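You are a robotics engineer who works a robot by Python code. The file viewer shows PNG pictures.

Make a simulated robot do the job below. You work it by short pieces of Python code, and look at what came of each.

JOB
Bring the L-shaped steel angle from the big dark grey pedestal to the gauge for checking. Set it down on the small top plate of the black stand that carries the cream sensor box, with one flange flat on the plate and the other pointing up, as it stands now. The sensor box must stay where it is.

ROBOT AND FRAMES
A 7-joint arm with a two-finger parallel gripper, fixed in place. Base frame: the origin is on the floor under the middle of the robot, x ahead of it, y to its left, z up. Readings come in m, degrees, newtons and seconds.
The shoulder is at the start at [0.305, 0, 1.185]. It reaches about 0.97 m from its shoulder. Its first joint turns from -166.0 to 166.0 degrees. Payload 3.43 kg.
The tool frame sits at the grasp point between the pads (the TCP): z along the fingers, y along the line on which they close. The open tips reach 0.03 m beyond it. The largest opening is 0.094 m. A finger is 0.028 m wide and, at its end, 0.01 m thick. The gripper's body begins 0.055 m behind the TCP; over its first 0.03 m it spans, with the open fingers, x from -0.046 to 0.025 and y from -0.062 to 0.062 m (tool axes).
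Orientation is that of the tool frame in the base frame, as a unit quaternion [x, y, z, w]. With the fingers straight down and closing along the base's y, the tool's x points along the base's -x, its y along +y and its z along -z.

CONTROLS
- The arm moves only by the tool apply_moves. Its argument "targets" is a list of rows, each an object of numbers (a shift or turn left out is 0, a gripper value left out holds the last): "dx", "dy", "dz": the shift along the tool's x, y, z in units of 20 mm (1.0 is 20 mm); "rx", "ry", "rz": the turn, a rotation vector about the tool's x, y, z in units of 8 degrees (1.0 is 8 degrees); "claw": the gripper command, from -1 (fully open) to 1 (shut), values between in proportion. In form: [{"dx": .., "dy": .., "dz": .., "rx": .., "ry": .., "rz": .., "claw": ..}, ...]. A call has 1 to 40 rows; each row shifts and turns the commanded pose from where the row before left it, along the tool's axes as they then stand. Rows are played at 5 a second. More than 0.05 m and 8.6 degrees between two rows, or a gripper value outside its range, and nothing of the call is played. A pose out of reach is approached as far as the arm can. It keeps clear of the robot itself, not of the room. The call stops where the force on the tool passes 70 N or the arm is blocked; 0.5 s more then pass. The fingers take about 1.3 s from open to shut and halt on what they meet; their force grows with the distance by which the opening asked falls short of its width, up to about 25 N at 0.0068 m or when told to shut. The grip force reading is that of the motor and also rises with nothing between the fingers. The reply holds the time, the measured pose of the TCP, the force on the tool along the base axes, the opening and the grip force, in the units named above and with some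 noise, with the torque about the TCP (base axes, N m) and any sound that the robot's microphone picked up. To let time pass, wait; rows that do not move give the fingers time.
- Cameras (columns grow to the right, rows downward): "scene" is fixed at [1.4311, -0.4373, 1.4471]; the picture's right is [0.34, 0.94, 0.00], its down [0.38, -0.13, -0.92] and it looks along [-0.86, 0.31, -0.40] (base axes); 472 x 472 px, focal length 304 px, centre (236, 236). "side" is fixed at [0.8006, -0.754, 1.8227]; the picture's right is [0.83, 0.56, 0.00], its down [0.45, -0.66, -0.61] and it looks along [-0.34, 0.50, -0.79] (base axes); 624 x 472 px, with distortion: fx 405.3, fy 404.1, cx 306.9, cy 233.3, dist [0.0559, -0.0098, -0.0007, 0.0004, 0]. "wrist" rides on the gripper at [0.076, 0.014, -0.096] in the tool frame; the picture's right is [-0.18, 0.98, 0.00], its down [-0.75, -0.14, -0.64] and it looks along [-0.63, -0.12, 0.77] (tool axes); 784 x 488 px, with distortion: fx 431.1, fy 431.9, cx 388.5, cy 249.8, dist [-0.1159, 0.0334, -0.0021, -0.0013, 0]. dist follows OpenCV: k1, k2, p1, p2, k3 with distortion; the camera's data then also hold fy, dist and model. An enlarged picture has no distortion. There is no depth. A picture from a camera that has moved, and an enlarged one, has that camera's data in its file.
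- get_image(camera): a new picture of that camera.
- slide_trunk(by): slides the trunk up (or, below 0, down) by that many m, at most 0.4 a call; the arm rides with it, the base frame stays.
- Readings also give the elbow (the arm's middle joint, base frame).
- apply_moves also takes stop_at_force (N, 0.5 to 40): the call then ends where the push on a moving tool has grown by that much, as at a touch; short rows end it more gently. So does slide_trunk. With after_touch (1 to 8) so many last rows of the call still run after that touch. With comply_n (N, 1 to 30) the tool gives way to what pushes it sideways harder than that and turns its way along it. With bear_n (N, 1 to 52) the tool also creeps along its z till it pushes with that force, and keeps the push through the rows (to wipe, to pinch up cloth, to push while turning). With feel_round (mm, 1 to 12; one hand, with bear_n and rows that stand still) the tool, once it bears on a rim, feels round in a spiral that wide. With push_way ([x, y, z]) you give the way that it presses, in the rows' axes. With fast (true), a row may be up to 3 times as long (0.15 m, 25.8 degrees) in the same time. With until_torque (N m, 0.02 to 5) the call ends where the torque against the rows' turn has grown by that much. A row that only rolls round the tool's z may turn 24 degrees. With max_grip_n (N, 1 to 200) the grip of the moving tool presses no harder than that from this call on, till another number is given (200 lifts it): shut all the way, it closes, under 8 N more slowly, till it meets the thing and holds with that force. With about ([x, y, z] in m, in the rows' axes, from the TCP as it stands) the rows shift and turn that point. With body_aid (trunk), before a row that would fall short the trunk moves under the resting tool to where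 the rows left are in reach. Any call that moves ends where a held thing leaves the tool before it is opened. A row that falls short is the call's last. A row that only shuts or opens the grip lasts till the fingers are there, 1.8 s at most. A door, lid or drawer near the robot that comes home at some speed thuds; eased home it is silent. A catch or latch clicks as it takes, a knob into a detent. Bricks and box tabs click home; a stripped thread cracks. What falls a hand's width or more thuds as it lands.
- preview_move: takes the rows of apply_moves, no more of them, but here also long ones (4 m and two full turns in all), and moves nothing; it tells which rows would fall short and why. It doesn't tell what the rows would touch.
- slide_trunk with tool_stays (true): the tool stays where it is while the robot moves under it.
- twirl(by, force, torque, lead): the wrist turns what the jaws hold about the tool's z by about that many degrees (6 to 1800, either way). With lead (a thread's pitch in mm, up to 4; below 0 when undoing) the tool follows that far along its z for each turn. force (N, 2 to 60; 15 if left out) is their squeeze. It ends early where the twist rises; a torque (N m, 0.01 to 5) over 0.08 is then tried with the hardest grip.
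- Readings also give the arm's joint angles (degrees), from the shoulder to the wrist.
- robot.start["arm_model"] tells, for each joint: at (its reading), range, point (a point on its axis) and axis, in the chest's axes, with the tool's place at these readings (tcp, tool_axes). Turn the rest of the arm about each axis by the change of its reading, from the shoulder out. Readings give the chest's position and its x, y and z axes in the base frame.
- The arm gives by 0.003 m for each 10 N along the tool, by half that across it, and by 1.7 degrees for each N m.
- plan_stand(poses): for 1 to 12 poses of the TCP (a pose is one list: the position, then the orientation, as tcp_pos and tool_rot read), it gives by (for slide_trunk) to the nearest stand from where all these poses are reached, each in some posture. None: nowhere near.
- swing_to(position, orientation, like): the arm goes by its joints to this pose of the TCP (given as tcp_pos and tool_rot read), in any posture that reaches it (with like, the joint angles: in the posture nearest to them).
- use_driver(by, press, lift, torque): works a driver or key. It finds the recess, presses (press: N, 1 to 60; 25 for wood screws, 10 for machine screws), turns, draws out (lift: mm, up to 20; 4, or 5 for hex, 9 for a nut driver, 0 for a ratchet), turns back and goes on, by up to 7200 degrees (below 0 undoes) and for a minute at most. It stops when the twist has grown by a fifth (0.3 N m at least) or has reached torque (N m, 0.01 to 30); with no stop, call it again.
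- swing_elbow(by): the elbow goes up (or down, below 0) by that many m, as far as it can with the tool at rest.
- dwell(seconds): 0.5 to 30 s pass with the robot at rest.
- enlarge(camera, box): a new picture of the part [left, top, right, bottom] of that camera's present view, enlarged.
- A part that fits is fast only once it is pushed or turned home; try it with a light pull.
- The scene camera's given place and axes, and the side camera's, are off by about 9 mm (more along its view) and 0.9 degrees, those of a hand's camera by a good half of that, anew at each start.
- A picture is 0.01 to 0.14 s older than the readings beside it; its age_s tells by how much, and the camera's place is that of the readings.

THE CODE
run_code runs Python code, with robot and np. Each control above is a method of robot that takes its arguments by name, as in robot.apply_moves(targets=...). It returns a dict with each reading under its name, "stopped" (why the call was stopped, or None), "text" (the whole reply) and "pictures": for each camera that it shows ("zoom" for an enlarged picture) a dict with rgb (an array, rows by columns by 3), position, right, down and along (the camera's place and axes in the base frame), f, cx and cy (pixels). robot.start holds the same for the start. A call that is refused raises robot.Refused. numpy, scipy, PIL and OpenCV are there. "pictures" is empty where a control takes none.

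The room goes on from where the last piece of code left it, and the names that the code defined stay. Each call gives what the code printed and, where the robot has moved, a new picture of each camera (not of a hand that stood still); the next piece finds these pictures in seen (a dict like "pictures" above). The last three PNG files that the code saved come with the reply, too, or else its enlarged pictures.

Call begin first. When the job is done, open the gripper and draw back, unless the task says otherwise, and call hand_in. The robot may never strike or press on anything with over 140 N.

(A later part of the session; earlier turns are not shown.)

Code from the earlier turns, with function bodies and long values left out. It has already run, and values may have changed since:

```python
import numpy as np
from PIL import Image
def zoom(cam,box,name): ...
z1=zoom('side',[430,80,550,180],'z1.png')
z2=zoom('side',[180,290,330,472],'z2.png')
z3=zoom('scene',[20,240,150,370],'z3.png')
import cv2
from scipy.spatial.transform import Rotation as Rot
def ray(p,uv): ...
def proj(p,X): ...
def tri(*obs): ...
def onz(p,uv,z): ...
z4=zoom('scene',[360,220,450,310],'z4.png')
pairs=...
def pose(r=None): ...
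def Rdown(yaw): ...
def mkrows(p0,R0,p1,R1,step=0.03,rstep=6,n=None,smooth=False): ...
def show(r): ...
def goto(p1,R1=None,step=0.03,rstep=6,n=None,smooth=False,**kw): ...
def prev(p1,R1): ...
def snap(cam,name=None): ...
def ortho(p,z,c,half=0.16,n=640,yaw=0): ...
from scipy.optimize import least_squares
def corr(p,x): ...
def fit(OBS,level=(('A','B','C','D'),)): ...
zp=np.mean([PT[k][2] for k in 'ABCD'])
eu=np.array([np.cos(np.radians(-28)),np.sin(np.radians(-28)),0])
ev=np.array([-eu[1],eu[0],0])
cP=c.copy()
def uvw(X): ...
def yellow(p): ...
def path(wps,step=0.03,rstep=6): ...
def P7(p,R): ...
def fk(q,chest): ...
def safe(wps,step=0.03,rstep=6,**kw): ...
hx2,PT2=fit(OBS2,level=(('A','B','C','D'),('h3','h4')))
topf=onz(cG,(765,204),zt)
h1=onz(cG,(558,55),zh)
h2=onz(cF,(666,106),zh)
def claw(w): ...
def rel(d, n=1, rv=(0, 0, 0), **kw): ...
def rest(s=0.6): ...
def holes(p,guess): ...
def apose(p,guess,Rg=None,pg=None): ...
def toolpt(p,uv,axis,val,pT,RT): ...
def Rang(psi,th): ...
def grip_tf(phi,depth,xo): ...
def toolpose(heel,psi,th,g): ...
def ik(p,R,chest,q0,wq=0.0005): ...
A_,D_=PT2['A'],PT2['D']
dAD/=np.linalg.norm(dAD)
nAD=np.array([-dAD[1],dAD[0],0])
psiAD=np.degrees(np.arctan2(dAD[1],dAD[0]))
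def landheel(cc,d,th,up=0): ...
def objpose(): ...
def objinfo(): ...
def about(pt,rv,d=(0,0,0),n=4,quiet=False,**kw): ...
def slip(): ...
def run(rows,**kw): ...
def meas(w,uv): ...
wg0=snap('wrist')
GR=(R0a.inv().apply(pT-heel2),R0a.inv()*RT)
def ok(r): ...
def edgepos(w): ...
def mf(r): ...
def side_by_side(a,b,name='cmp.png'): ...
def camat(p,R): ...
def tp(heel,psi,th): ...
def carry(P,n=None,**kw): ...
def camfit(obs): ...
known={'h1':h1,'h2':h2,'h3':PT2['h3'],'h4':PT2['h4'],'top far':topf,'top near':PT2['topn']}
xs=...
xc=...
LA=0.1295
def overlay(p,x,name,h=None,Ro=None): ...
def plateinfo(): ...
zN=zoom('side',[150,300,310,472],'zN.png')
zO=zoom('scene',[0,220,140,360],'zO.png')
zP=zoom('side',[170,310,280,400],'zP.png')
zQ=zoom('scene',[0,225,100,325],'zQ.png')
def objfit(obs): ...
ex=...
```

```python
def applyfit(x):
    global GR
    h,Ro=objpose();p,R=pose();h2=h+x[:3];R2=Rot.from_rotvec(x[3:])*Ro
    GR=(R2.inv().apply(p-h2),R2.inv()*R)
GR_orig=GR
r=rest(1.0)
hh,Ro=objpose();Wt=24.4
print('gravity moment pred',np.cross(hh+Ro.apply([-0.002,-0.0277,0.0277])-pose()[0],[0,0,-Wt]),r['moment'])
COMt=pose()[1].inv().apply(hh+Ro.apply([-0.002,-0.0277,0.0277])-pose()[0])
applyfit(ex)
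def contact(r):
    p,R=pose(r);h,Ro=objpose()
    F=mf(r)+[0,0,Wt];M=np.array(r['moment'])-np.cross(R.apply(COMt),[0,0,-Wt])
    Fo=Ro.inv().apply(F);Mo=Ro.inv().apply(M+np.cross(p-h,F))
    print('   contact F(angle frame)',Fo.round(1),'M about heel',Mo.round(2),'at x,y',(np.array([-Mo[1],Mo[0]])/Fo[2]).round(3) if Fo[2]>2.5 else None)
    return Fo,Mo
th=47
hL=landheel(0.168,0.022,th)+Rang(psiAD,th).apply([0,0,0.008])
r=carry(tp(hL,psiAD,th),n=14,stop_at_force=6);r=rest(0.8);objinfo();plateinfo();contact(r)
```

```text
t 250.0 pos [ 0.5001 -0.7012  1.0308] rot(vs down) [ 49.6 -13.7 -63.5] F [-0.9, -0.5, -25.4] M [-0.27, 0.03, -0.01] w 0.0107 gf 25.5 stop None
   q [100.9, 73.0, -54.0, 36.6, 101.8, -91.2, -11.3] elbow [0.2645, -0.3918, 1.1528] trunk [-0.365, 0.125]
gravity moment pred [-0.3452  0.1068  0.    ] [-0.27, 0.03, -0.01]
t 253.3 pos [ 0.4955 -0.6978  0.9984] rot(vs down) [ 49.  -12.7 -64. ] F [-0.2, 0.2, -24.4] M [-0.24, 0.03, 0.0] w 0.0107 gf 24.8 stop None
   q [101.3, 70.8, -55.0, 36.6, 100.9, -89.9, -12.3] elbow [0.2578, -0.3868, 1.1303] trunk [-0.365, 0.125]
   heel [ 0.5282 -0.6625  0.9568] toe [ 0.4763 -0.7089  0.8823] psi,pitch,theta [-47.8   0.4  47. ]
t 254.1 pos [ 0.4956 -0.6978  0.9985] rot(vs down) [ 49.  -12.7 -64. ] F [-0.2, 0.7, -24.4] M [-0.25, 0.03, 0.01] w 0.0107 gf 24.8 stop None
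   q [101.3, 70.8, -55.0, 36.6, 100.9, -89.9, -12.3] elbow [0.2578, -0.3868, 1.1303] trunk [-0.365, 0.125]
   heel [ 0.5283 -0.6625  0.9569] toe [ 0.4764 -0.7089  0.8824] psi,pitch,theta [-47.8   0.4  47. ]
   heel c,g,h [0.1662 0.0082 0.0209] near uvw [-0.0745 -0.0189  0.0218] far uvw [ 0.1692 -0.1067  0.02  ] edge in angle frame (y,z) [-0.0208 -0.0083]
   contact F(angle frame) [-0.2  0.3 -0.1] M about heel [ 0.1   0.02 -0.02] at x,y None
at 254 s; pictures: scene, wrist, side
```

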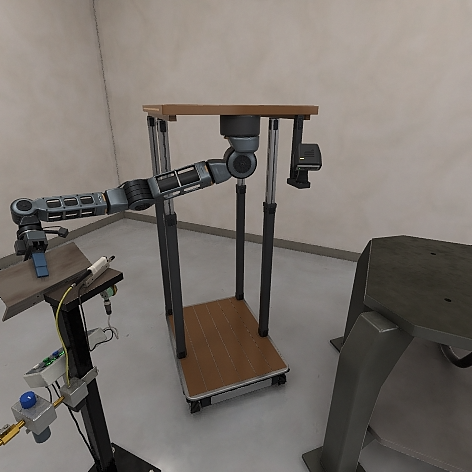

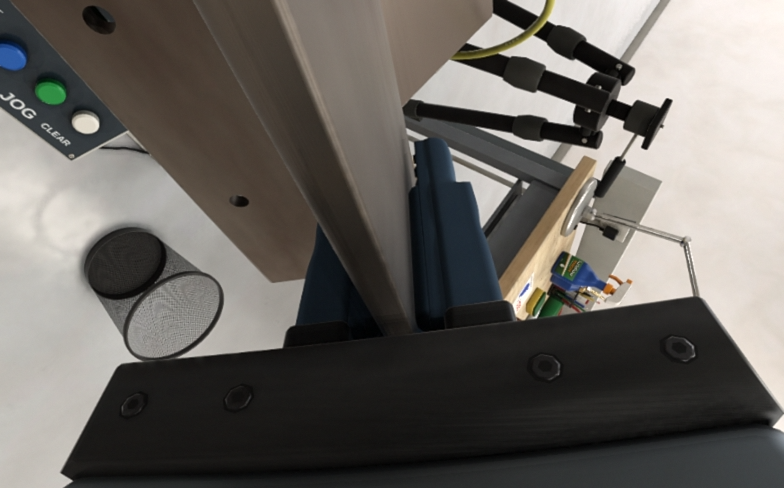

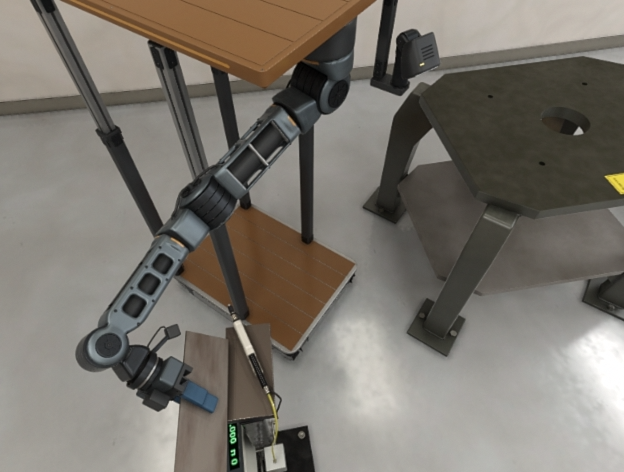

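```python
h,Ro=objpose()
COMt=COMt+pose()[1].inv().apply(Ro.apply([0.0005,-0.003,0.003]))
for i in range(10):
    h,Ro=objpose()
    r1=rel(Ro.apply([0,0,-0.002]),n=3);r=rest(0.6);plateinfo();Fo,Mo=contact(r)
    if not(ok(r1) and ok(r)) or np.linalg.norm(Fo)>5: break
zP=zoom('side',[170,310,280,400],'zP.png')
zQ=zoom('scene',[0,235,100,335],'zQ.png')
```

```text
t 255.1 pos [ 0.4976 -0.6962  0.9973] rot(vs down) [ 49.  -12.7 -64. ] F [0.9, 0.7, -24.3] M [-0.29, 0.05, 0.02] w 0.0107 gf 24.9 stop None
   q [101.4, 70.5, -55.0, 37.4, 100.8, -89.7, -11.8] elbow [0.2594, -0.3843, 1.134] trunk [-0.365, 0.125]
t 255.7 pos [ 0.4974 -0.6962  0.9972] rot(vs down) [ 49.  -12.7 -64. ] F [1.0, 0.5, -24.9] M [-0.23, 0.03, 0.01] w 0.0107 gf 25.6 stop None
   q [101.4, 70.5, -55.0, 37.4, 100.8, -89.8, -11.9] elbow [0.2594, -0.3843, 1.134] trunk [-0.365, 0.125]
   heel c,g,h [0.1663 0.0106 0.0196] near uvw [-0.0737 -0.0167  0.0205] far uvw [ 0.17   -0.1044  0.0187] edge in angle frame (y,z) [-0.0215 -0.0056]
   contact F(angle frame) [ 0.3 -0.3  0.2] M about heel [ 0.05  0.05 -0.02] at x,y None
t 257.6 pos [ 0.4976 -0.6967  0.9952] rot(vs down) [ 49.  -12.7 -64.1] F [1.1, -0.2, -24.4] M [-0.24, 0.01, 0.0] w 0.0107 gf 24.7 stop None
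   q [101.5, 70.7, -55.6, 37.4, 101.4, -89.4, -11.8] elbow [0.2576, -0.3863, 1.1328] trunk [-0.36, 0.13]
t 258.2 pos [ 0.4977 -0.6967  0.9954] rot(vs down) [ 49.  -12.7 -64.1] F [-0.2, -0.2, -24.5] M [-0.25, 0.03, 0.01] w 0.0107 gf 24.3 stop None
   q [101.5, 70.7, -55.6, 37.4, 101.4, -89.4, -11.8] elbow [0.2578, -0.3867, 1.1309] trunk [-0.36, 0.13]
   heel c,g,h [0.1669 0.0105 0.0178] near uvw [-0.0731 -0.0168  0.0188] far uvw [ 0.1705 -0.1049  0.0168] edge in angle frame (y,z) [-0.0201 -0.0045]
   contact F(angle frame) [-0.3 -0.4 -0.2] M about heel [ 0.04  0.01 -0.01] at x,y None
t 259.2 pos [ 0.4986 -0.695   0.994 ] rot(vs down) [ 49.  -12.7 -64. ] F [-1.3, -0.2, -23.0] M [-0.3, 0.05, -0.04] w 0.0107 gf 25.1 stop None
   q [101.6, 70.5, -55.6, 37.8, 101.3, -89.3, -11.6] elbow [0.26, -0.3881, 1.1293] trunk [-0.36, 0.13]
t 259.8 pos [ 0.4986 -0.695   0.994 ] rot(vs down) [ 49.  -12.9 -64.1] F [-1.6, -0.4, -22.6] M [-0.31, 0.03, -0.04] w 0.0107 gf 25.3 stop None
   q [101.6, 70.5, -55.6, 37.9, 101.3, -89.3, -11.6] elbow [0.26, -0.3881, 1.1293] trunk [-0.36, 0.13]
   heel c,g,h [0.1663 0.0123 0.0163] near uvw [-0.073  -0.015   0.0169] far uvw [ 0.1706 -0.103   0.0158] edge in angle frame (y,z) [-0.0203 -0.0022]
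   contact F(angle frame) [-0.6  0.3  2.3] M about heel [-0.05 -0.09 -0.01] at x,y None
t 260.8 pos [ 0.4986 -0.6947  0.994 ] rot(vs down) [ 48.9 -12.9 -64.3] F [-3.0, -4.3, -19.6] M [-0.26, 0.15, 0.05] w 0.0107 gf 24.9 stop None
   q [101.9, 70.2, -55.6, 38.8, 101.0, -89.0, -11.1] elbow [0.2575, -0.3849, 1.1286] trunk [-0.36, 0.13]
t 261.4 pos [ 0.4986 -0.6947  0.994 ] rot(vs down) [ 48.8 -12.9 -64.3] F [-3.2, -3.9, -19.4] M [-0.41, 0.08, -0.06] w 0.0107 gf 25.1 stop None
   q [101.9, 70.2, -55.6, 38.8, 101.0, -89.0, -11.1] elbow [0.2585, -0.3836, 1.1293] trunk [-0.36, 0.13]
   heel c,g,h [0.1663 0.0123 0.0162] near uvw [-0.0728 -0.0144  0.0168] far uvw [ 0.1704 -0.1035  0.0155] edge in angle frame (y,z) [-0.0202 -0.0021]
   contact F(angle frame) [ 0.7 -0.5  6.6] M about heel [-0.12 -0.07  0.01] at x,y [ 0.01  -0.018]
at 261 s; pictures: scene, wrist, side, zP.png, zQ.png
```

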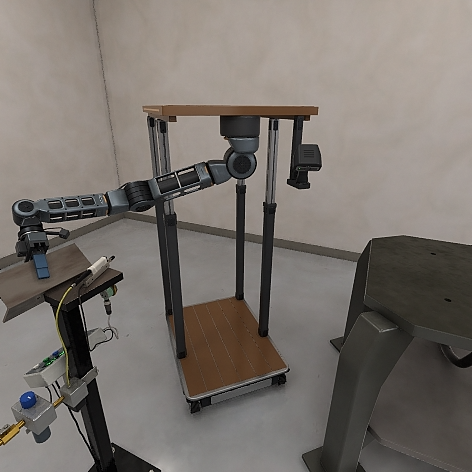

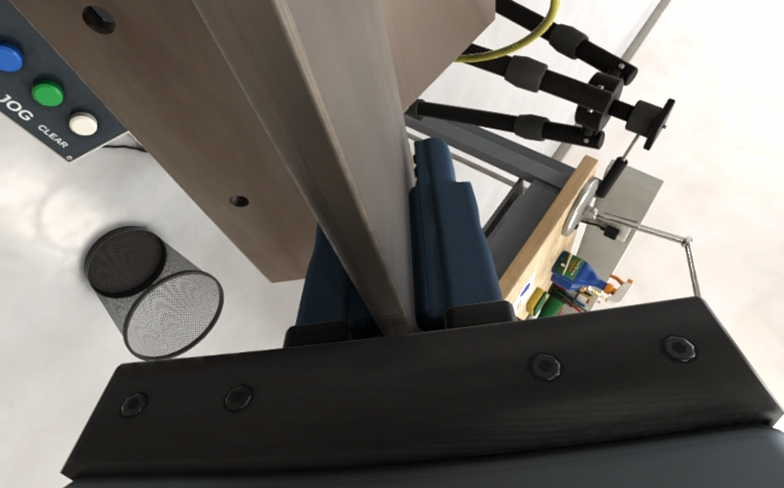

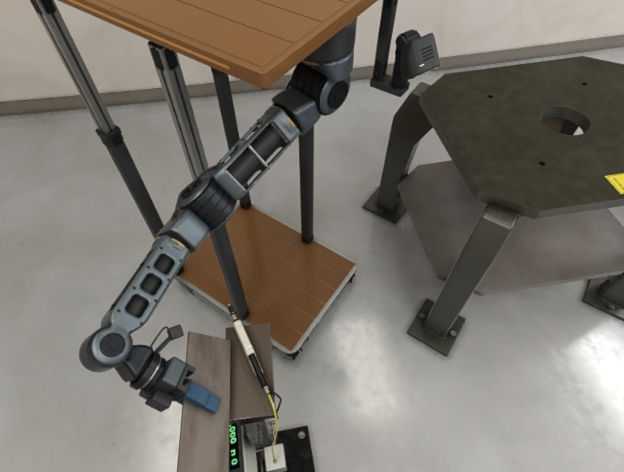

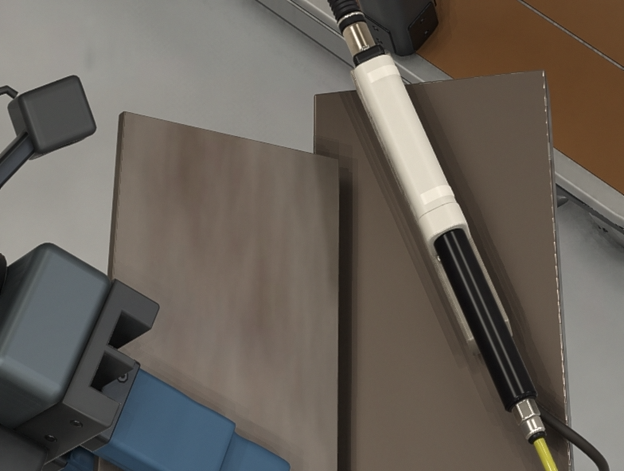

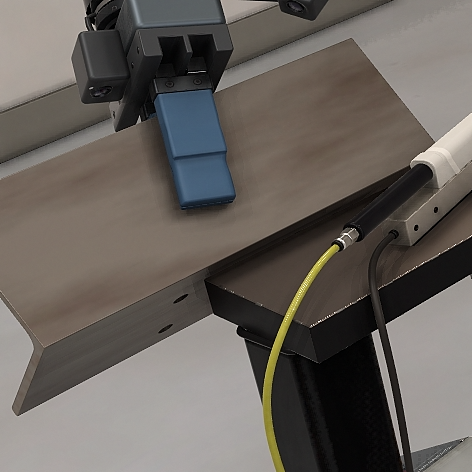

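```python
E=A_+0.168*dAD;E[2]=zp+0.001
def rollstep(dth,Nt):
    global r,Fo,Mo
    h,Ro=objpose();e=Ro.inv().apply(E-h)
    dz=np.clip((Fo[2]-Nt)*0.0002,-0.0015,0.0015);dy=np.clip((e[1]+0.0215)*0.5,-0.001,0.001)
    rows=about(E,-dAD*dth,Ro.apply([0,dy,dz]),n=5,quiet=True)
    t=robot.preview_move(targets=rows)['text']
    if 'every row' not in t: print('NOT RUN',t);return False
    r1=run(rows);r=rest(0.6);objinfo();plateinfo();Fo,Mo=contact(r)
    return ok(r1) and ok(r) and 2<Fo[2]<24
for i in range(6):
    if not rollstep(3.5,9): break
side_by_side(wg0,snap('wrist'))
zP=zoom('side',[170,310,280,400],'zP.png')
zQ=zoom('scene',[0,235,100,335],'zQ.png')
```

```text
t 262.7 pos [ 0.5025 -0.6913  0.9987] rot(vs down) [ 45.1 -13.8 -63.6] F [-5.4, -3.9, -19.6] M [-0.18, 0.27, 0.24] w 0.0107 gf 24.9 stop None
   q [103.7, 69.7, -57.1, 44.7, 98.4, -87.3, -7.9] elbow [0.2467, -0.3836, 1.1253] trunk [-0.36, 0.13]
t 263.3 pos [ 0.5027 -0.6913  0.9989] rot(vs down) [ 45.3 -13.9 -63.7] F [-2.6, -5.4, -19.5] M [-0.1, 0.34, 0.32] w 0.0107 gf 25.5 stop None
   q [103.7, 69.6, -57.0, 44.8, 98.4, -87.2, -7.9] elbow [0.2458, -0.3815, 1.1212] trunk [-0.36, 0.13]
   heel [ 0.5338 -0.6583  0.9543] toe [ 0.478  -0.7075  0.8845] psi,pitch,theta [-48.4   0.2  43.2]
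   heel c,g,h [0.1667 0.015  0.0182] near uvw [-0.0713 -0.0114  0.0187] far uvw [ 0.1715 -0.1017  0.0177] edge in angle frame (y,z) [-0.0234 -0.003 ]
   contact F(angle frame) [ 0.3 -0.7  6.9] M about heel [-0.17  0.46  0.  ] at x,y [-0.066 -0.024]
t 264.6 pos [ 0.5039 -0.6905  0.9994] rot(vs down) [ 42.3 -14.6 -63.1] F [-3.7, -1.6, -18.8] M [-0.29, -0.03, -0.07] w 0.0107 gf 25.1 stop None
   q [104.8, 69.4, -58.1, 48.8, 96.2, -86.1, -5.7] elbow [0.236, -0.3807, 1.1192] trunk [-0.36, 0.13]
t 265.2 pos [ 0.5038 -0.6905  0.9994] rot(vs down) [ 42.3 -14.6 -63.1] F [-3.8, -2.1, -18.8] M [-0.34, -0.02, -0.09] w 0.0107 gf 24.5 stop None
   q [104.8, 69.4, -58.1, 48.7, 96.2, -86.1, -5.7] elbow [0.236, -0.3807, 1.1192] trunk [-0.36, 0.13]
   heel [ 0.5331 -0.6591  0.9525] toe [ 0.4744 -0.7104  0.8867] psi,pitch,theta [-48.5   0.4  40.2]
   heel c,g,h [0.1669 0.014  0.0164] near uvw [-0.0714 -0.0121  0.0172] far uvw [ 0.1711 -0.103   0.0156] edge in angle frame (y,z) [-0.0213 -0.0035]
   contact F(angle frame) [-1.   0.1  7.1] M about heel [-0.16 -0.21 -0.02] at x,y [ 0.03  -0.023]
t 266.4 pos [ 0.5068 -0.6878  1.0002] rot(vs down) [ 38.6 -15.8 -61.9] F [-5.3, -3.9, -19.1] M [-0.4, 0.07, -0.16] w 0.0107 gf 24.3 stop None
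   q [105.9, 69.3, -59.4, 52.9, 93.6, -85.1, -3.6] elbow [0.2345, -0.3806, 1.1204] trunk [-0.36, 0.13]
t 267.0 pos [ 0.5068 -0.6877  1.0004] rot(vs down) [ 38.6 -15.8 -61.9] F [-4.6, -5.0, -18.0] M [-0.44, -0.04, -0.15] w 0.0107 gf 24.7 stop None
   q [105.9, 69.3, -59.4, 53.0, 93.5, -85.0, -3.5] elbow [0.2345, -0.3806, 1.1204] trunk [-0.36, 0.13]
   heel [ 0.5338 -0.6585  0.9508] toe [ 0.4725 -0.713   0.8902] psi,pitch,theta [-48.4  -0.   36.4]
   heel c,g,h [0.1669 0.0149 0.0147] near uvw [-0.0712 -0.0117  0.0147] far uvw [ 0.1717 -0.1017  0.0147] edge in angle frame (y,z) [-0.0207 -0.0029]
   contact F(angle frame) [ 0.5 -1.8  8.9] M about heel [-0.18 -0.23 -0.02] at x,y [ 0.026 -0.02 ]
t 268.3 pos [ 0.5106 -0.6847  1.0039] rot(vs down) [ 35.  -16.5 -61.1] F [-3.9, -7.0, -17.6] M [-0.18, 0.2, 0.17] w 0.0107 gf 25.2 stop None
   q [106.8, 69.4, -60.8, 56.8, 90.9, -84.1, -1.3] elbow [0.2247, -0.3802, 1.1224] trunk [-0.36, 0.13]
t 268.9 pos [ 0.5106 -0.6846  1.004 ] rot(vs down) [ 35.1 -16.3 -61.1] F [-4.6, -4.4, -18.2] M [-0.4, -0.02, -0.1] w 0.0107 gf 25.4 stop None
   q [106.8, 69.4, -60.8, 56.8, 90.9, -84.1, -1.3] elbow [0.2247, -0.3802, 1.1224] trunk [-0.36, 0.13]
   heel [ 0.5352 -0.6573  0.9521] toe [ 0.4709 -0.7137  0.8965] psi,pitch,theta [-48.5   0.3  33. ]
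   heel c,g,h [0.167  0.0168 0.016 ] near uvw [-0.0703 -0.0095  0.0167] far uvw [ 0.1722 -0.1004  0.0154] edge in angle frame (y,z) [-0.0228 -0.0043]
   contact F(angle frame) [ 0.1 -2.2  9. ] M about heel [-0.21 -0.19 -0.03] at x,y [ 0.021 -0.023]
t 270.2 pos [ 0.5134 -0.6816  1.0053] rot(vs down) [ 31.5 -17.4 -59.9] F [-3.7, -3.7, -17.8] M [-0.29, -0.14, -0.13] w 0.0107 gf 24.3 stop None
   q [107.4, 69.5, -62.0, 60.1, 88.2, -83.3, 0.5] elbow [0.2237, -0.3786, 1.1229] trunk [-0.36, 0.13]
t 270.8 pos [ 0.5133 -0.6817  1.0054] rot(vs down) [ 31.8 -17.3 -60. ] F [-3.1, -3.6, -17.8] M [-0.41, -0.27, -0.14] w 0.0107 gf 24.3 stop None
   q [107.3, 69.5, -61.9, 60.0, 88.3, -83.3, 0.3] elbow [0.2237, -0.3786, 1.1229] trunk [-0.36, 0.13]
   heel [ 0.5358 -0.6566  0.9515] toe [ 0.4696 -0.7154  0.9009] psi,pitch,theta [-48.4  -0.   29.7]
   heel c,g,h [0.1668 0.0177 0.0154] near uvw [-0.0703 -0.0089  0.0153] far uvw [ 0.1725 -0.0992  0.0155] edge in angle frame (y,z) [-0.023  -0.0046]
   contact F(angle frame) [-0.3 -1.4  8.4] M about heel [-0.14 -0.39  0.02] at x,y [ 0.046 -0.017]
t 272.1 pos [ 0.5192 -0.6794  1.0059] rot(vs down) [ 28.  -18.  -58.7] F [-2.8, -2.6, -17.1] M [-0.13, -0.02, 0.03] w 0.0107 gf 24.8 stop None
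   q [108.1, 70.3, -63.9, 63.2, 86.2, -82.5, 2.6] elbow [0.2182, -0.3768, 1.1233] trunk [-0.36, 0.13]
t 272.7 pos [ 0.5192 -0.6795  1.0059] rot(vs down) [ 28.2 -17.9 -58.9] F [-4.7, -3.1, -16.6] M [-0.2, -0.12, -0.01] w 0.0107 gf 25.0 stop None
   q [108.0, 70.2, -63.8, 63.1, 86.3, -82.5, 2.5] elbow [0.2182, -0.3768, 1.1233] trunk [-0.36, 0.13]
   heel [ 0.5391 -0.6565  0.95  ] toe [ 0.4707 -0.7173  0.905 ] psi,pitch,theta [-48.4   0.   26.2]
   heel c,g,h [0.169  0.0202 0.014 ] near uvw [-0.0674 -0.0074  0.014 ] far uvw [ 0.1755 -0.0975  0.0139] edge in angle frame (y,z) [-0.0243 -0.0036]
   contact F(angle frame) [-0.8 -1.2  9.5] M about heel [-0.2  -0.14  0.01] at x,y [ 0.014 -0.021]
at 273 s; pictures: scene, wrist, side, cmp.png, zP.png, zQ.png
```

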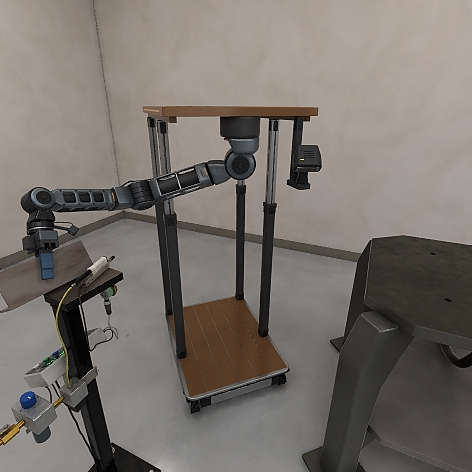

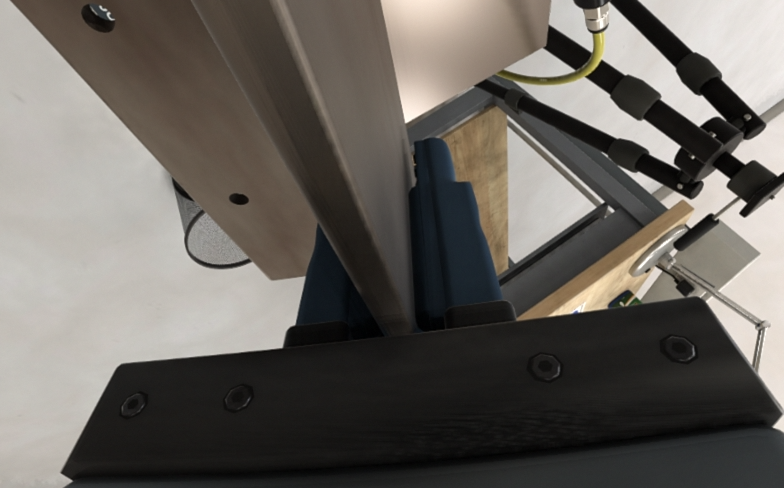

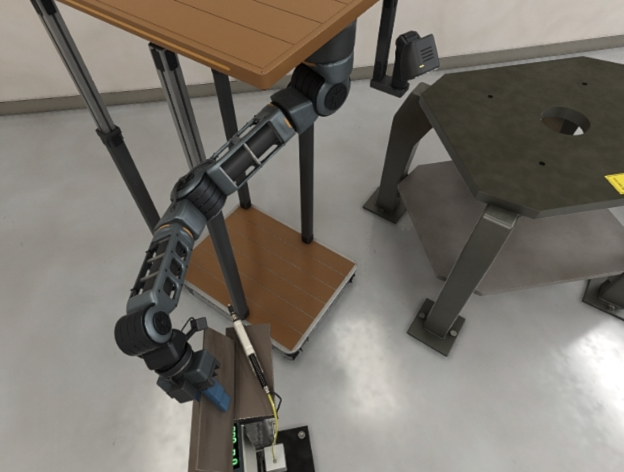

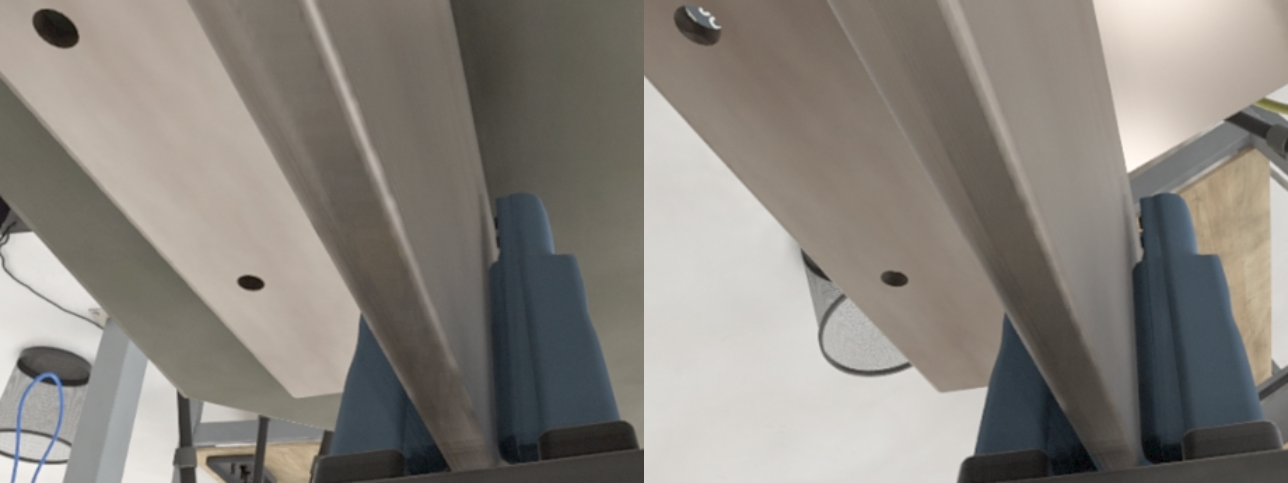

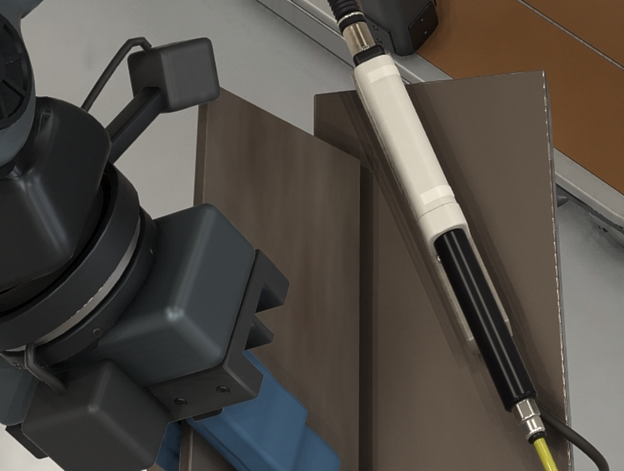

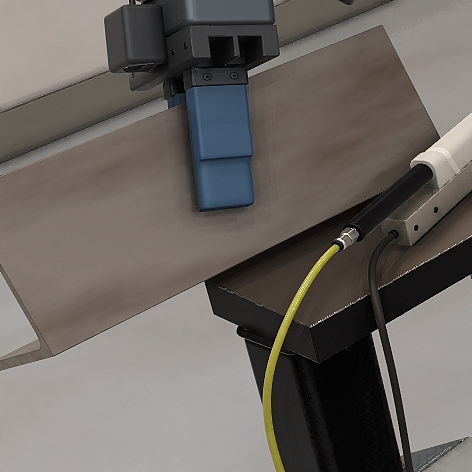

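```python
for i in range(6):
    if not rollstep(3.6,12): break
side_by_side(wg0,snap('wrist'))
zP=zoom('side',[170,310,280,400],'zP.png')
zQ=zoom('scene',[0,235,100,335],'zQ.png')
```

```text
t 274.0 pos [ 0.52   -0.6769  1.0069] rot(vs down) [ 24.8 -18.5 -57.6] F [-2.2, -3.6, -15.9] M [-0.33, -0.3, -0.15] w 0.0107 gf 25.0 stop None
   q [108.5, 70.5, -65.1, 65.6, 83.9, -82.0, 4.0] elbow [0.2188, -0.3766, 1.1225] trunk [-0.36, 0.13]
t 274.6 pos [ 0.5202 -0.6767  1.0069] rot(vs down) [ 24.5 -18.6 -57.5] F [-3.6, -5.3, -14.1] M [-0.21, -0.08, 0.01] w 0.0107 gf 25.1 stop None
   q [108.5, 70.6, -65.2, 65.8, 83.7, -82.0, 4.1] elbow [0.2188, -0.3766, 1.1225] trunk [-0.36, 0.13]
   heel [ 0.5374 -0.656   0.9493] toe [ 0.4674 -0.7188  0.9099] psi,pitch,theta [-48.1   0.   22.7]
   heel c,g,h [0.1675 0.0193 0.0132] near uvw [-0.0693 -0.0083  0.0133] far uvw [ 0.1739 -0.0973  0.0132] edge in angle frame (y,z) [-0.0229 -0.0047]
   contact F(angle frame) [ 2.  -0.9 11.3] M about heel [-0.33  0.06  0.02] at x,y [-0.006 -0.029]
t 275.9 pos [ 0.5218 -0.6747  1.0069] rot(vs down) [ 21.1 -19.1 -56.5] F [-5.5, -0.9, -11.2] M [-0.27, -0.27, -0.08] w 0.0107 gf 25.1 stop None
   q [108.7, 70.8, -66.7, 68.0, 81.2, -81.4, 5.7] elbow [0.2135, -0.3773, 1.1263] trunk [-0.36, 0.13]
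t 276.5 pos [ 0.5218 -0.6747  1.0069] rot(vs down) [ 21.1 -19.1 -56.5] F [-6.5, 0.7, -11.5] M [-0.2, -0.28, -0.12] w 0.0107 gf 25.6 stop None
   q [108.7, 70.8, -66.6, 68.0, 81.2, -81.4, 5.8] elbow [0.2135, -0.3773, 1.1263] trunk [-0.36, 0.13]
   heel [ 0.5366 -0.6563  0.9479] toe [ 0.4649 -0.7204  0.9139] psi,pitch,theta [-48.2  -0.   19.4]
   heel c,g,h [0.1671 0.0185 0.0118] near uvw [-0.0698 -0.0087  0.0118] far uvw [ 0.1732 -0.0982  0.0118] edge in angle frame (y,z) [-0.0214 -0.0049]
   contact F(angle frame) [-2.8 -0.1 13.8] M about heel [-0.29 -0.42 -0.07] at x,y [ 0.03  -0.021]
t 277.8 pos [ 0.5274 -0.6699  1.008 ] rot(vs down) [ 16.8 -19.6 -55.1] F [-4.1, -3.2, -12.9] M [-0.29, -0.18, -0.03] w 0.0107 gf 25.6 stop None
   q [109.1, 71.3, -68.3, 71.2, 77.8, -81.1, 8.2] elbow [0.2126, -0.3765, 1.1287] trunk [-0.36, 0.13]
t 278.4 pos [ 0.5273 -0.67    1.008 ] rot(vs down) [ 16.9 -19.5 -55.1] F [-4.6, -3.1, -11.8] M [-0.16, -0.03, -0.01] w 0.0107 gf 25.0 stop None
   q [109.1, 71.3, -68.3, 71.1, 77.9, -81.1, 8.2] elbow [0.2126, -0.3765, 1.1287] trunk [-0.36, 0.13]
   heel [ 0.539  -0.6543  0.9475] toe [ 0.4656 -0.7198  0.9203] psi,pitch,theta [-48.2   0.1  15.5]
   heel c,g,h [0.1672 0.0216 0.0114] near uvw [-0.0687 -0.0058  0.0116] far uvw [ 0.1744 -0.0953  0.0113] edge in angle frame (y,z) [-0.0238 -0.0052]
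   contact F(angle frame) [-0.9 -2.5 12.2] M about heel [-0.37 -0.06 -0.03] at x,y [ 0.005 -0.03 ]
t 279.8 pos [ 0.5302 -0.667   1.0069] rot(vs down) [ 13.5 -19.8 -54. ] F [-4.0, -1.7, -12.0] M [-0.26, -0.36, -0.11] w 0.0107 gf 25.5 stop None
   q [109.2, 72.0, -69.8, 73.2, 75.6, -80.9, 10.0] elbow [0.2109, -0.3789, 1.1335] trunk [-0.36, 0.13]
t 280.4 pos [ 0.5302 -0.667   1.0069] rot(vs down) [ 13.5 -19.7 -54. ] F [-1.8, -2.1, -10.3] M [0.15, 0.0, -0.07] w 0.0107 gf 25.2 stop None
   q [109.2, 72.0, -69.8, 73.2, 75.6, -80.9, 10.0] elbow [0.2109, -0.3789, 1.1335] trunk [-0.36, 0.13]
   heel [ 0.5392 -0.6534  0.9454] toe [ 0.4648 -0.7198  0.9238] psi,pitch,theta [-48.2   0.3  12.2]
   heel c,g,h [0.1667 0.0223 0.0094] near uvw [-0.0689 -0.005   0.0099] far uvw [ 0.1741 -0.0945  0.0088] edge in angle frame (y,z) [-0.0238 -0.0044]
   contact F(angle frame) [ 0.1 -0.5 13.7] M about heel [-0.37  0.23 -0.13] at x,y [-0.017 -0.027]
t 281.8 pos [ 0.5321 -0.6656  1.0064] rot(vs down) [ 10.  -20.  -52.9] F [-0.1, -0.7, -7.7] M [0.19, -0.11, 0.04] w 0.0107 gf 25.6 stop None
   q [109.3, 72.5, -71.3, 75.1, 73.1, -80.8, 11.7] elbow [0.212, -0.3781, 1.134] trunk [-0.36, 0.13]
t 282.4 pos [ 0.532  -0.6656  1.0064] rot(vs down) [ 10.1 -20.1 -52.9] F [1.2, 0.5, -4.9] M [0.12, -0.23, 0.0] w 0.0107 gf 24.9 stop None
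   q [109.2, 72.5, -71.3, 75.1, 73.1, -80.8, 11.6] elbow [0.2119, -0.3764, 1.1345] trunk [-0.36, 0.13]
   heel [ 0.5384 -0.6544  0.9441] toe [ 0.4631 -0.7214  0.9282] psi,pitch,theta [-48.3   0.2   9. ]
   heel c,g,h [0.167  0.0211 0.0081] near uvw [-0.069  -0.006   0.0084] far uvw [ 0.1739 -0.0959  0.0077] edge in angle frame (y,z) [-0.0221 -0.0046]
   contact F(angle frame) [-0.2  2.4 18.2] M about heel [-0.48  0.04 -0.01] at x,y [-0.002 -0.026]
t 283.9 pos [ 0.5352 -0.664   1.0063] rot(vs down) [  6.3 -20.3 -51.6] F [0.6, 1.8, -5.5] M [0.04, -0.39, -0.02] w 0.0107 gf 25.1 stop None
   q [109.2, 73.0, -72.8, 77.1, 70.2, -80.9, 13.5] elbow [0.214, -0.3786, 1.1392] trunk [-0.36, 0.13]
t 284.5 pos [ 0.5351 -0.6641  1.0064] rot(vs down) [  6.3 -20.3 -51.3] F [0.6, 1.0, -6.3] M [0.13, -0.32, -0.02] w 0.0107 gf 24.8 stop None
   q [109.2, 73.0, -72.8, 77.0, 70.3, -80.9, 13.5] elbow [0.2127, -0.3792, 1.1354] trunk [-0.36, 0.13]
   heel [ 0.5386 -0.6554  0.9435] toe [ 0.463  -0.7232  0.9338] psi,pitch,theta [-48.1   0.2   5.5]
   heel c,g,h [0.1678 0.0205 0.0074] near uvw [-0.0686 -0.0073  0.0079] far uvw [ 0.1747 -0.0962  0.0069] edge in angle frame (y,z) [-0.0212 -0.0054]
   contact F(angle frame) [-0.4  3.4 17.7] M about heel [-0.53 -0.03 -0.02] at x,y [ 0.001 -0.03 ]
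at 284 s; pictures: scene, wrist, side, cmp.png, zP.png, zQ.png
```

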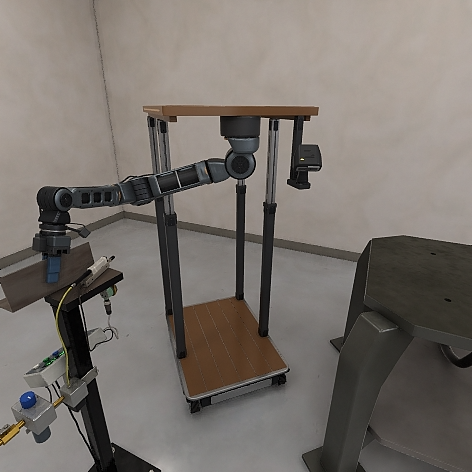

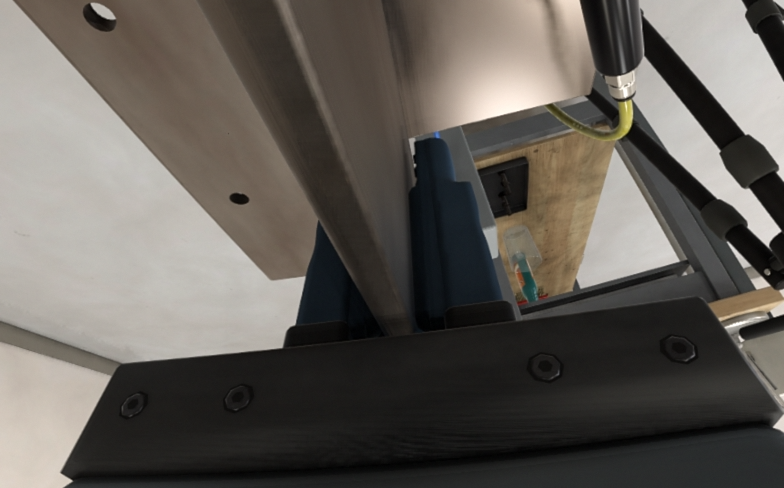

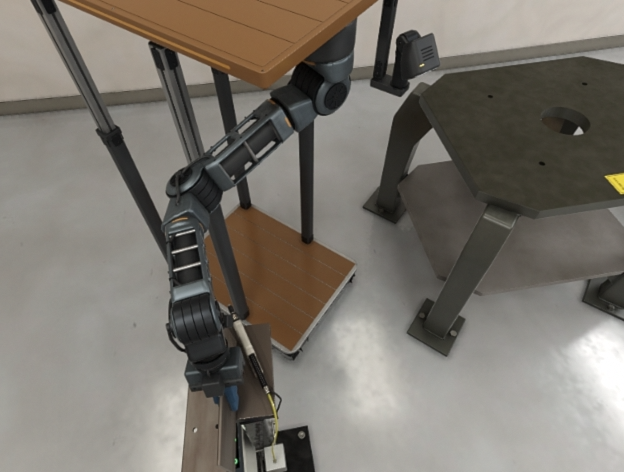

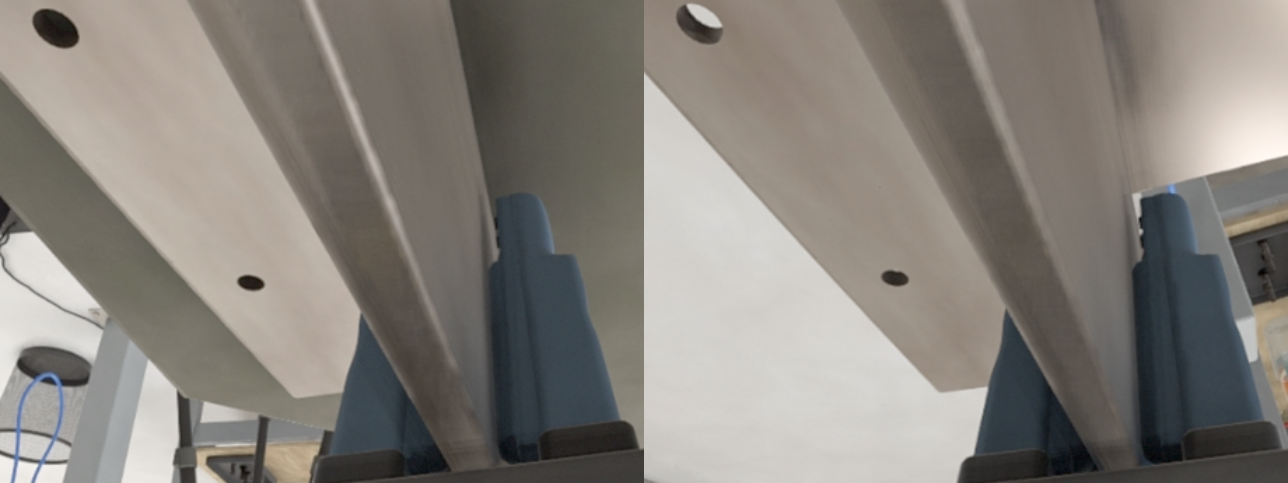

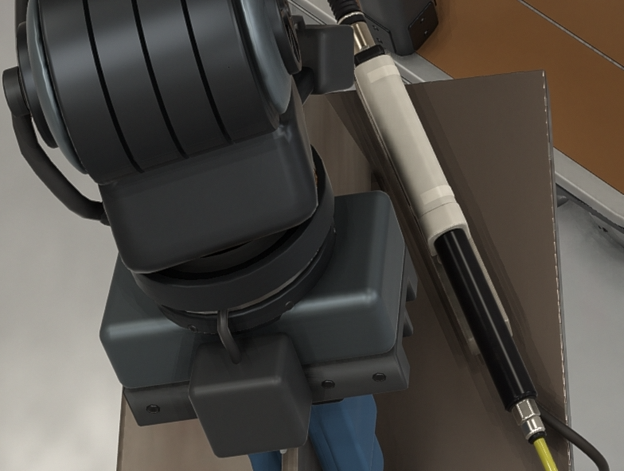

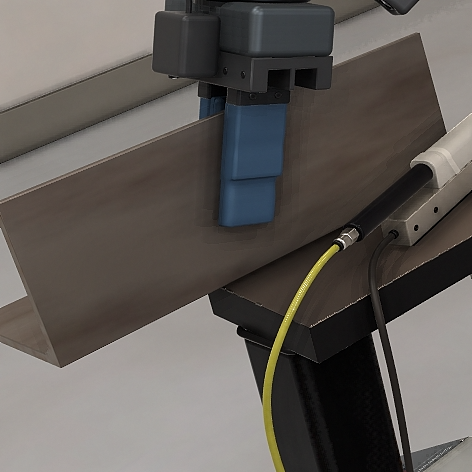

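```python
zR=zoom('side',[210,315,265,370],'zR.png')
im=zR['rgb'].astype(float);Image.fromarray((255*(im/255)**0.6).astype(np.uint8)).save('zR.png')
zS=zoom('side',[160,370,300,472],'zS.png')
ex=objfit([(zQ,xc,(419,33),[-LA,0,0.101]),(zQ,xc,(61,367),[LA,0,0])])
cQ=corr(zQ,xc)
h,Ro=objpose()
for X in ([-LA,0,0],[-LA,0,0.102],[LA,0,0],[LA,0,0.102]):
    print(X,proj(corr(zR,xs),h+Ro.apply(X))[0],proj(corr(zS,xs),h+Ro.apply(X))[0],proj(cQ,h+Ro.apply(X))[0])
print('flank',proj(corr(zR,xs),np.array([cP+u*eu+0.006*ev for u in (-0.09,-0.07,-0.05)])))
```

```text
offset [-0.0046  0.0025 -0.0042] along,n,z [-0.005  -0.0017 -0.0042] rot [-0.15 -0.24  0.13] res [ 0.3 -0.5 -0.2  0.3]
[-0.1295, 0, 0] [281.7867 228.4345] [ 327.4648 -105.7481] [449.9272 164.1084]
[-0.1295, 0, 0.102] [174.3833  71.1234] [ 271.1437 -188.2403] [412.7218  28.0645]
[0.1295, 0, 0] [ 297.61   1345.4334] [335.7624 479.9932] [ 50.6972 367.6282]
[0.1295, 0, 0.102] [ 167.971  1285.5719] [267.7812 448.6025] [-15.4527 203.0299]
flank [[304.2576 151.0462]
 [331.0956 213.637 ]
 [358.5643 277.6985]]
at 284 s; pictures: zR.png, zS.png
```

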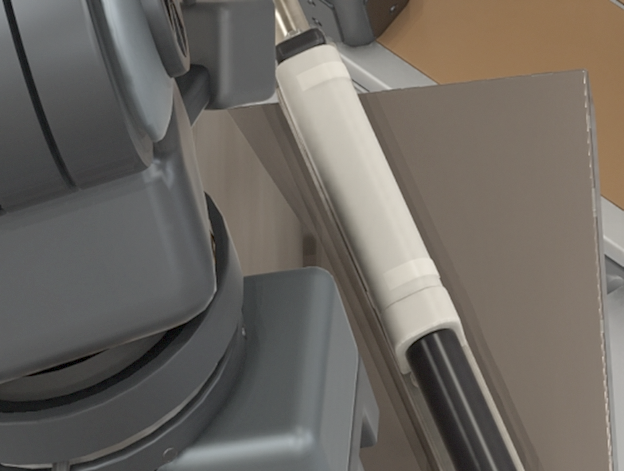

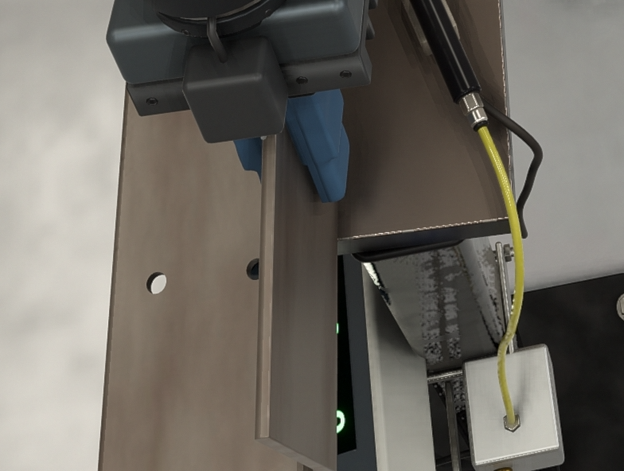

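```python
ex=objfit([(zQ,xc,(419,33),[-LA,0,0.101]),(zQ,xc,(61,367),[LA,0,0]),(zR,xs,(301,226),[-LA,0,0]),(zS,xs,(269,437),[LA,0,0.101])])
applyfit(ex);objinfo();plateinfo()
h,Ro,e=objinfo()
E=A_+0.168*dAD;E[2]=zp
# turn 1.5 deg about the middle (near corner away from the sensor) and roll flat
for k in range(2):
    h,Ro,e=objinfo()
    dth=e[2]/2 if k==0 else e[2]-0.3
    dz=np.clip((Fo[2]-13)*0.0002,-0.001,0.001)
    r1=about(E,-dAD*dth+np.array([0,0,1.5]),[0,0,dz],n=6);r=rest(0.6);objinfo();plateinfo();Fo,Mo=contact(r)
    if not(ok(r1) and ok(r)):break
zR=zoom('side',[190,315,290,472],'zR.png')
zQ=zoom('scene',[0,235,100,335],'zQ.png')
```

```text
offset [ 0.0012  0.0042 -0.0024] along,n,z [-0.0023  0.0037 -0.0024] rot [ 0.46 -1.78 -0.23] res [ 1.7  1.1 -2.3  0.7 -0.8 -1.5  0.9  0.6]
   heel [ 0.5398 -0.6512  0.9411] toe [ 0.4643 -0.7186  0.9285] psi,pitch,theta [-48.3  -0.6   7.1]
   heel c,g,h [0.1655 0.0243 0.0051] near uvw [-0.0693 -0.0025  0.0036] far uvw [ 0.1736 -0.0924  0.0065] edge in angle frame (y,z) [-0.0247 -0.002 ]
   heel [ 0.5398 -0.6512  0.9411] toe [ 0.4643 -0.7186  0.9285] psi,pitch,theta [-48.3  -0.6   7.1]
   heel [ 0.5398 -0.6512  0.9411] toe [ 0.4643 -0.7186  0.9285] psi,pitch,theta [-48.3  -0.6   7.1]
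t 285.9 pos [ 0.538  -0.6593  1.0038] rot(vs down) [  2.2 -20.5 -48.6] F [-1.9, -2.1, -10.1] M [0.04, -0.15, -0.21] w 0.0107 gf 25.2 stop None
   q [109.2, 73.7, -74.6, 79.1, 67.8, -80.9, 14.0] elbow [0.2118, -0.3809, 1.1417] trunk [-0.36, 0.13]
t 286.5 pos [ 0.538  -0.6593  1.0038] rot(vs down) [  2.2 -20.5 -48.6] F [-2.8, -2.2, -10.5] M [0.03, -0.17, -0.24] w 0.0107 gf 24.4 stop None
   q [109.2, 73.7, -74.6, 79.0, 67.8, -80.9, 13.9] elbow [0.2135, -0.381, 1.1433] trunk [-0.36, 0.13]
   heel [ 0.5392 -0.6494  0.9378] toe [ 0.4648 -0.7189  0.9321] psi,pitch,theta [-47.   -0.7   3.2]
   heel c,g,h [0.1638 0.025  0.0018] near uvw [-0.0717 -0.004   0.0002] far uvw [ 0.1732 -0.0883  0.0033] edge in angle frame (y,z) [-0.0251 -0.0003]
   contact F(angle frame) [-0.3 -1.6 14.4] M about heel [-0.47 -0.05 -0.25] at x,y [ 0.003 -0.033]
   heel [ 0.5392 -0.6494  0.9378] toe [ 0.4648 -0.7189  0.9321] psi,pitch,theta [-47.   -0.7   3.2]
t 288.3 pos [ 0.5401 -0.6568  1.0033] rot(vs down) [ -0.2 -20.5 -46.5] F [0.0, -3.3, -10.1] M [0.39, -0.31, -0.26] w 0.0107 gf 24.9 stop None
   q [109.1, 73.9, -75.4, 80.2, 66.3, -81.0, 13.6] elbow [0.2128, -0.3833, 1.1421] trunk [-0.36, 0.13]
t 288.9 pos [ 0.5401 -0.6568  1.0033] rot(vs down) [ -0.2 -20.5 -46.5] F [0.1, -2.3, -9.6] M [0.22, -0.47, -0.19] w 0.0107 gf 24.3 stop None
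   q [109.1, 73.9, -75.4, 80.1, 66.3, -81.0, 13.5] elbow [0.2128, -0.3833, 1.1421] trunk [-0.36, 0.13]
   heel [ 0.5392 -0.6487  0.9371] toe [ 0.4662 -0.7199  0.9354] psi,pitch,theta [-45.7  -0.7   1. ]
   heel c,g,h [0.1632 0.0255 0.001 ] near uvw [-0.0729 -0.0061 -0.0005] far uvw [ 0.1738 -0.0849  0.0025] edge in angle frame (y,z) [-0.0256 -0.0006]
   contact F(angle frame) [ 1.6 -2.1 14.4] M about heel [-0.13  0.01 -0.2 ] at x,y [-0.001 -0.009]
at 289 s; pictures: scene, wrist, side, zR.png, zQ.png
```

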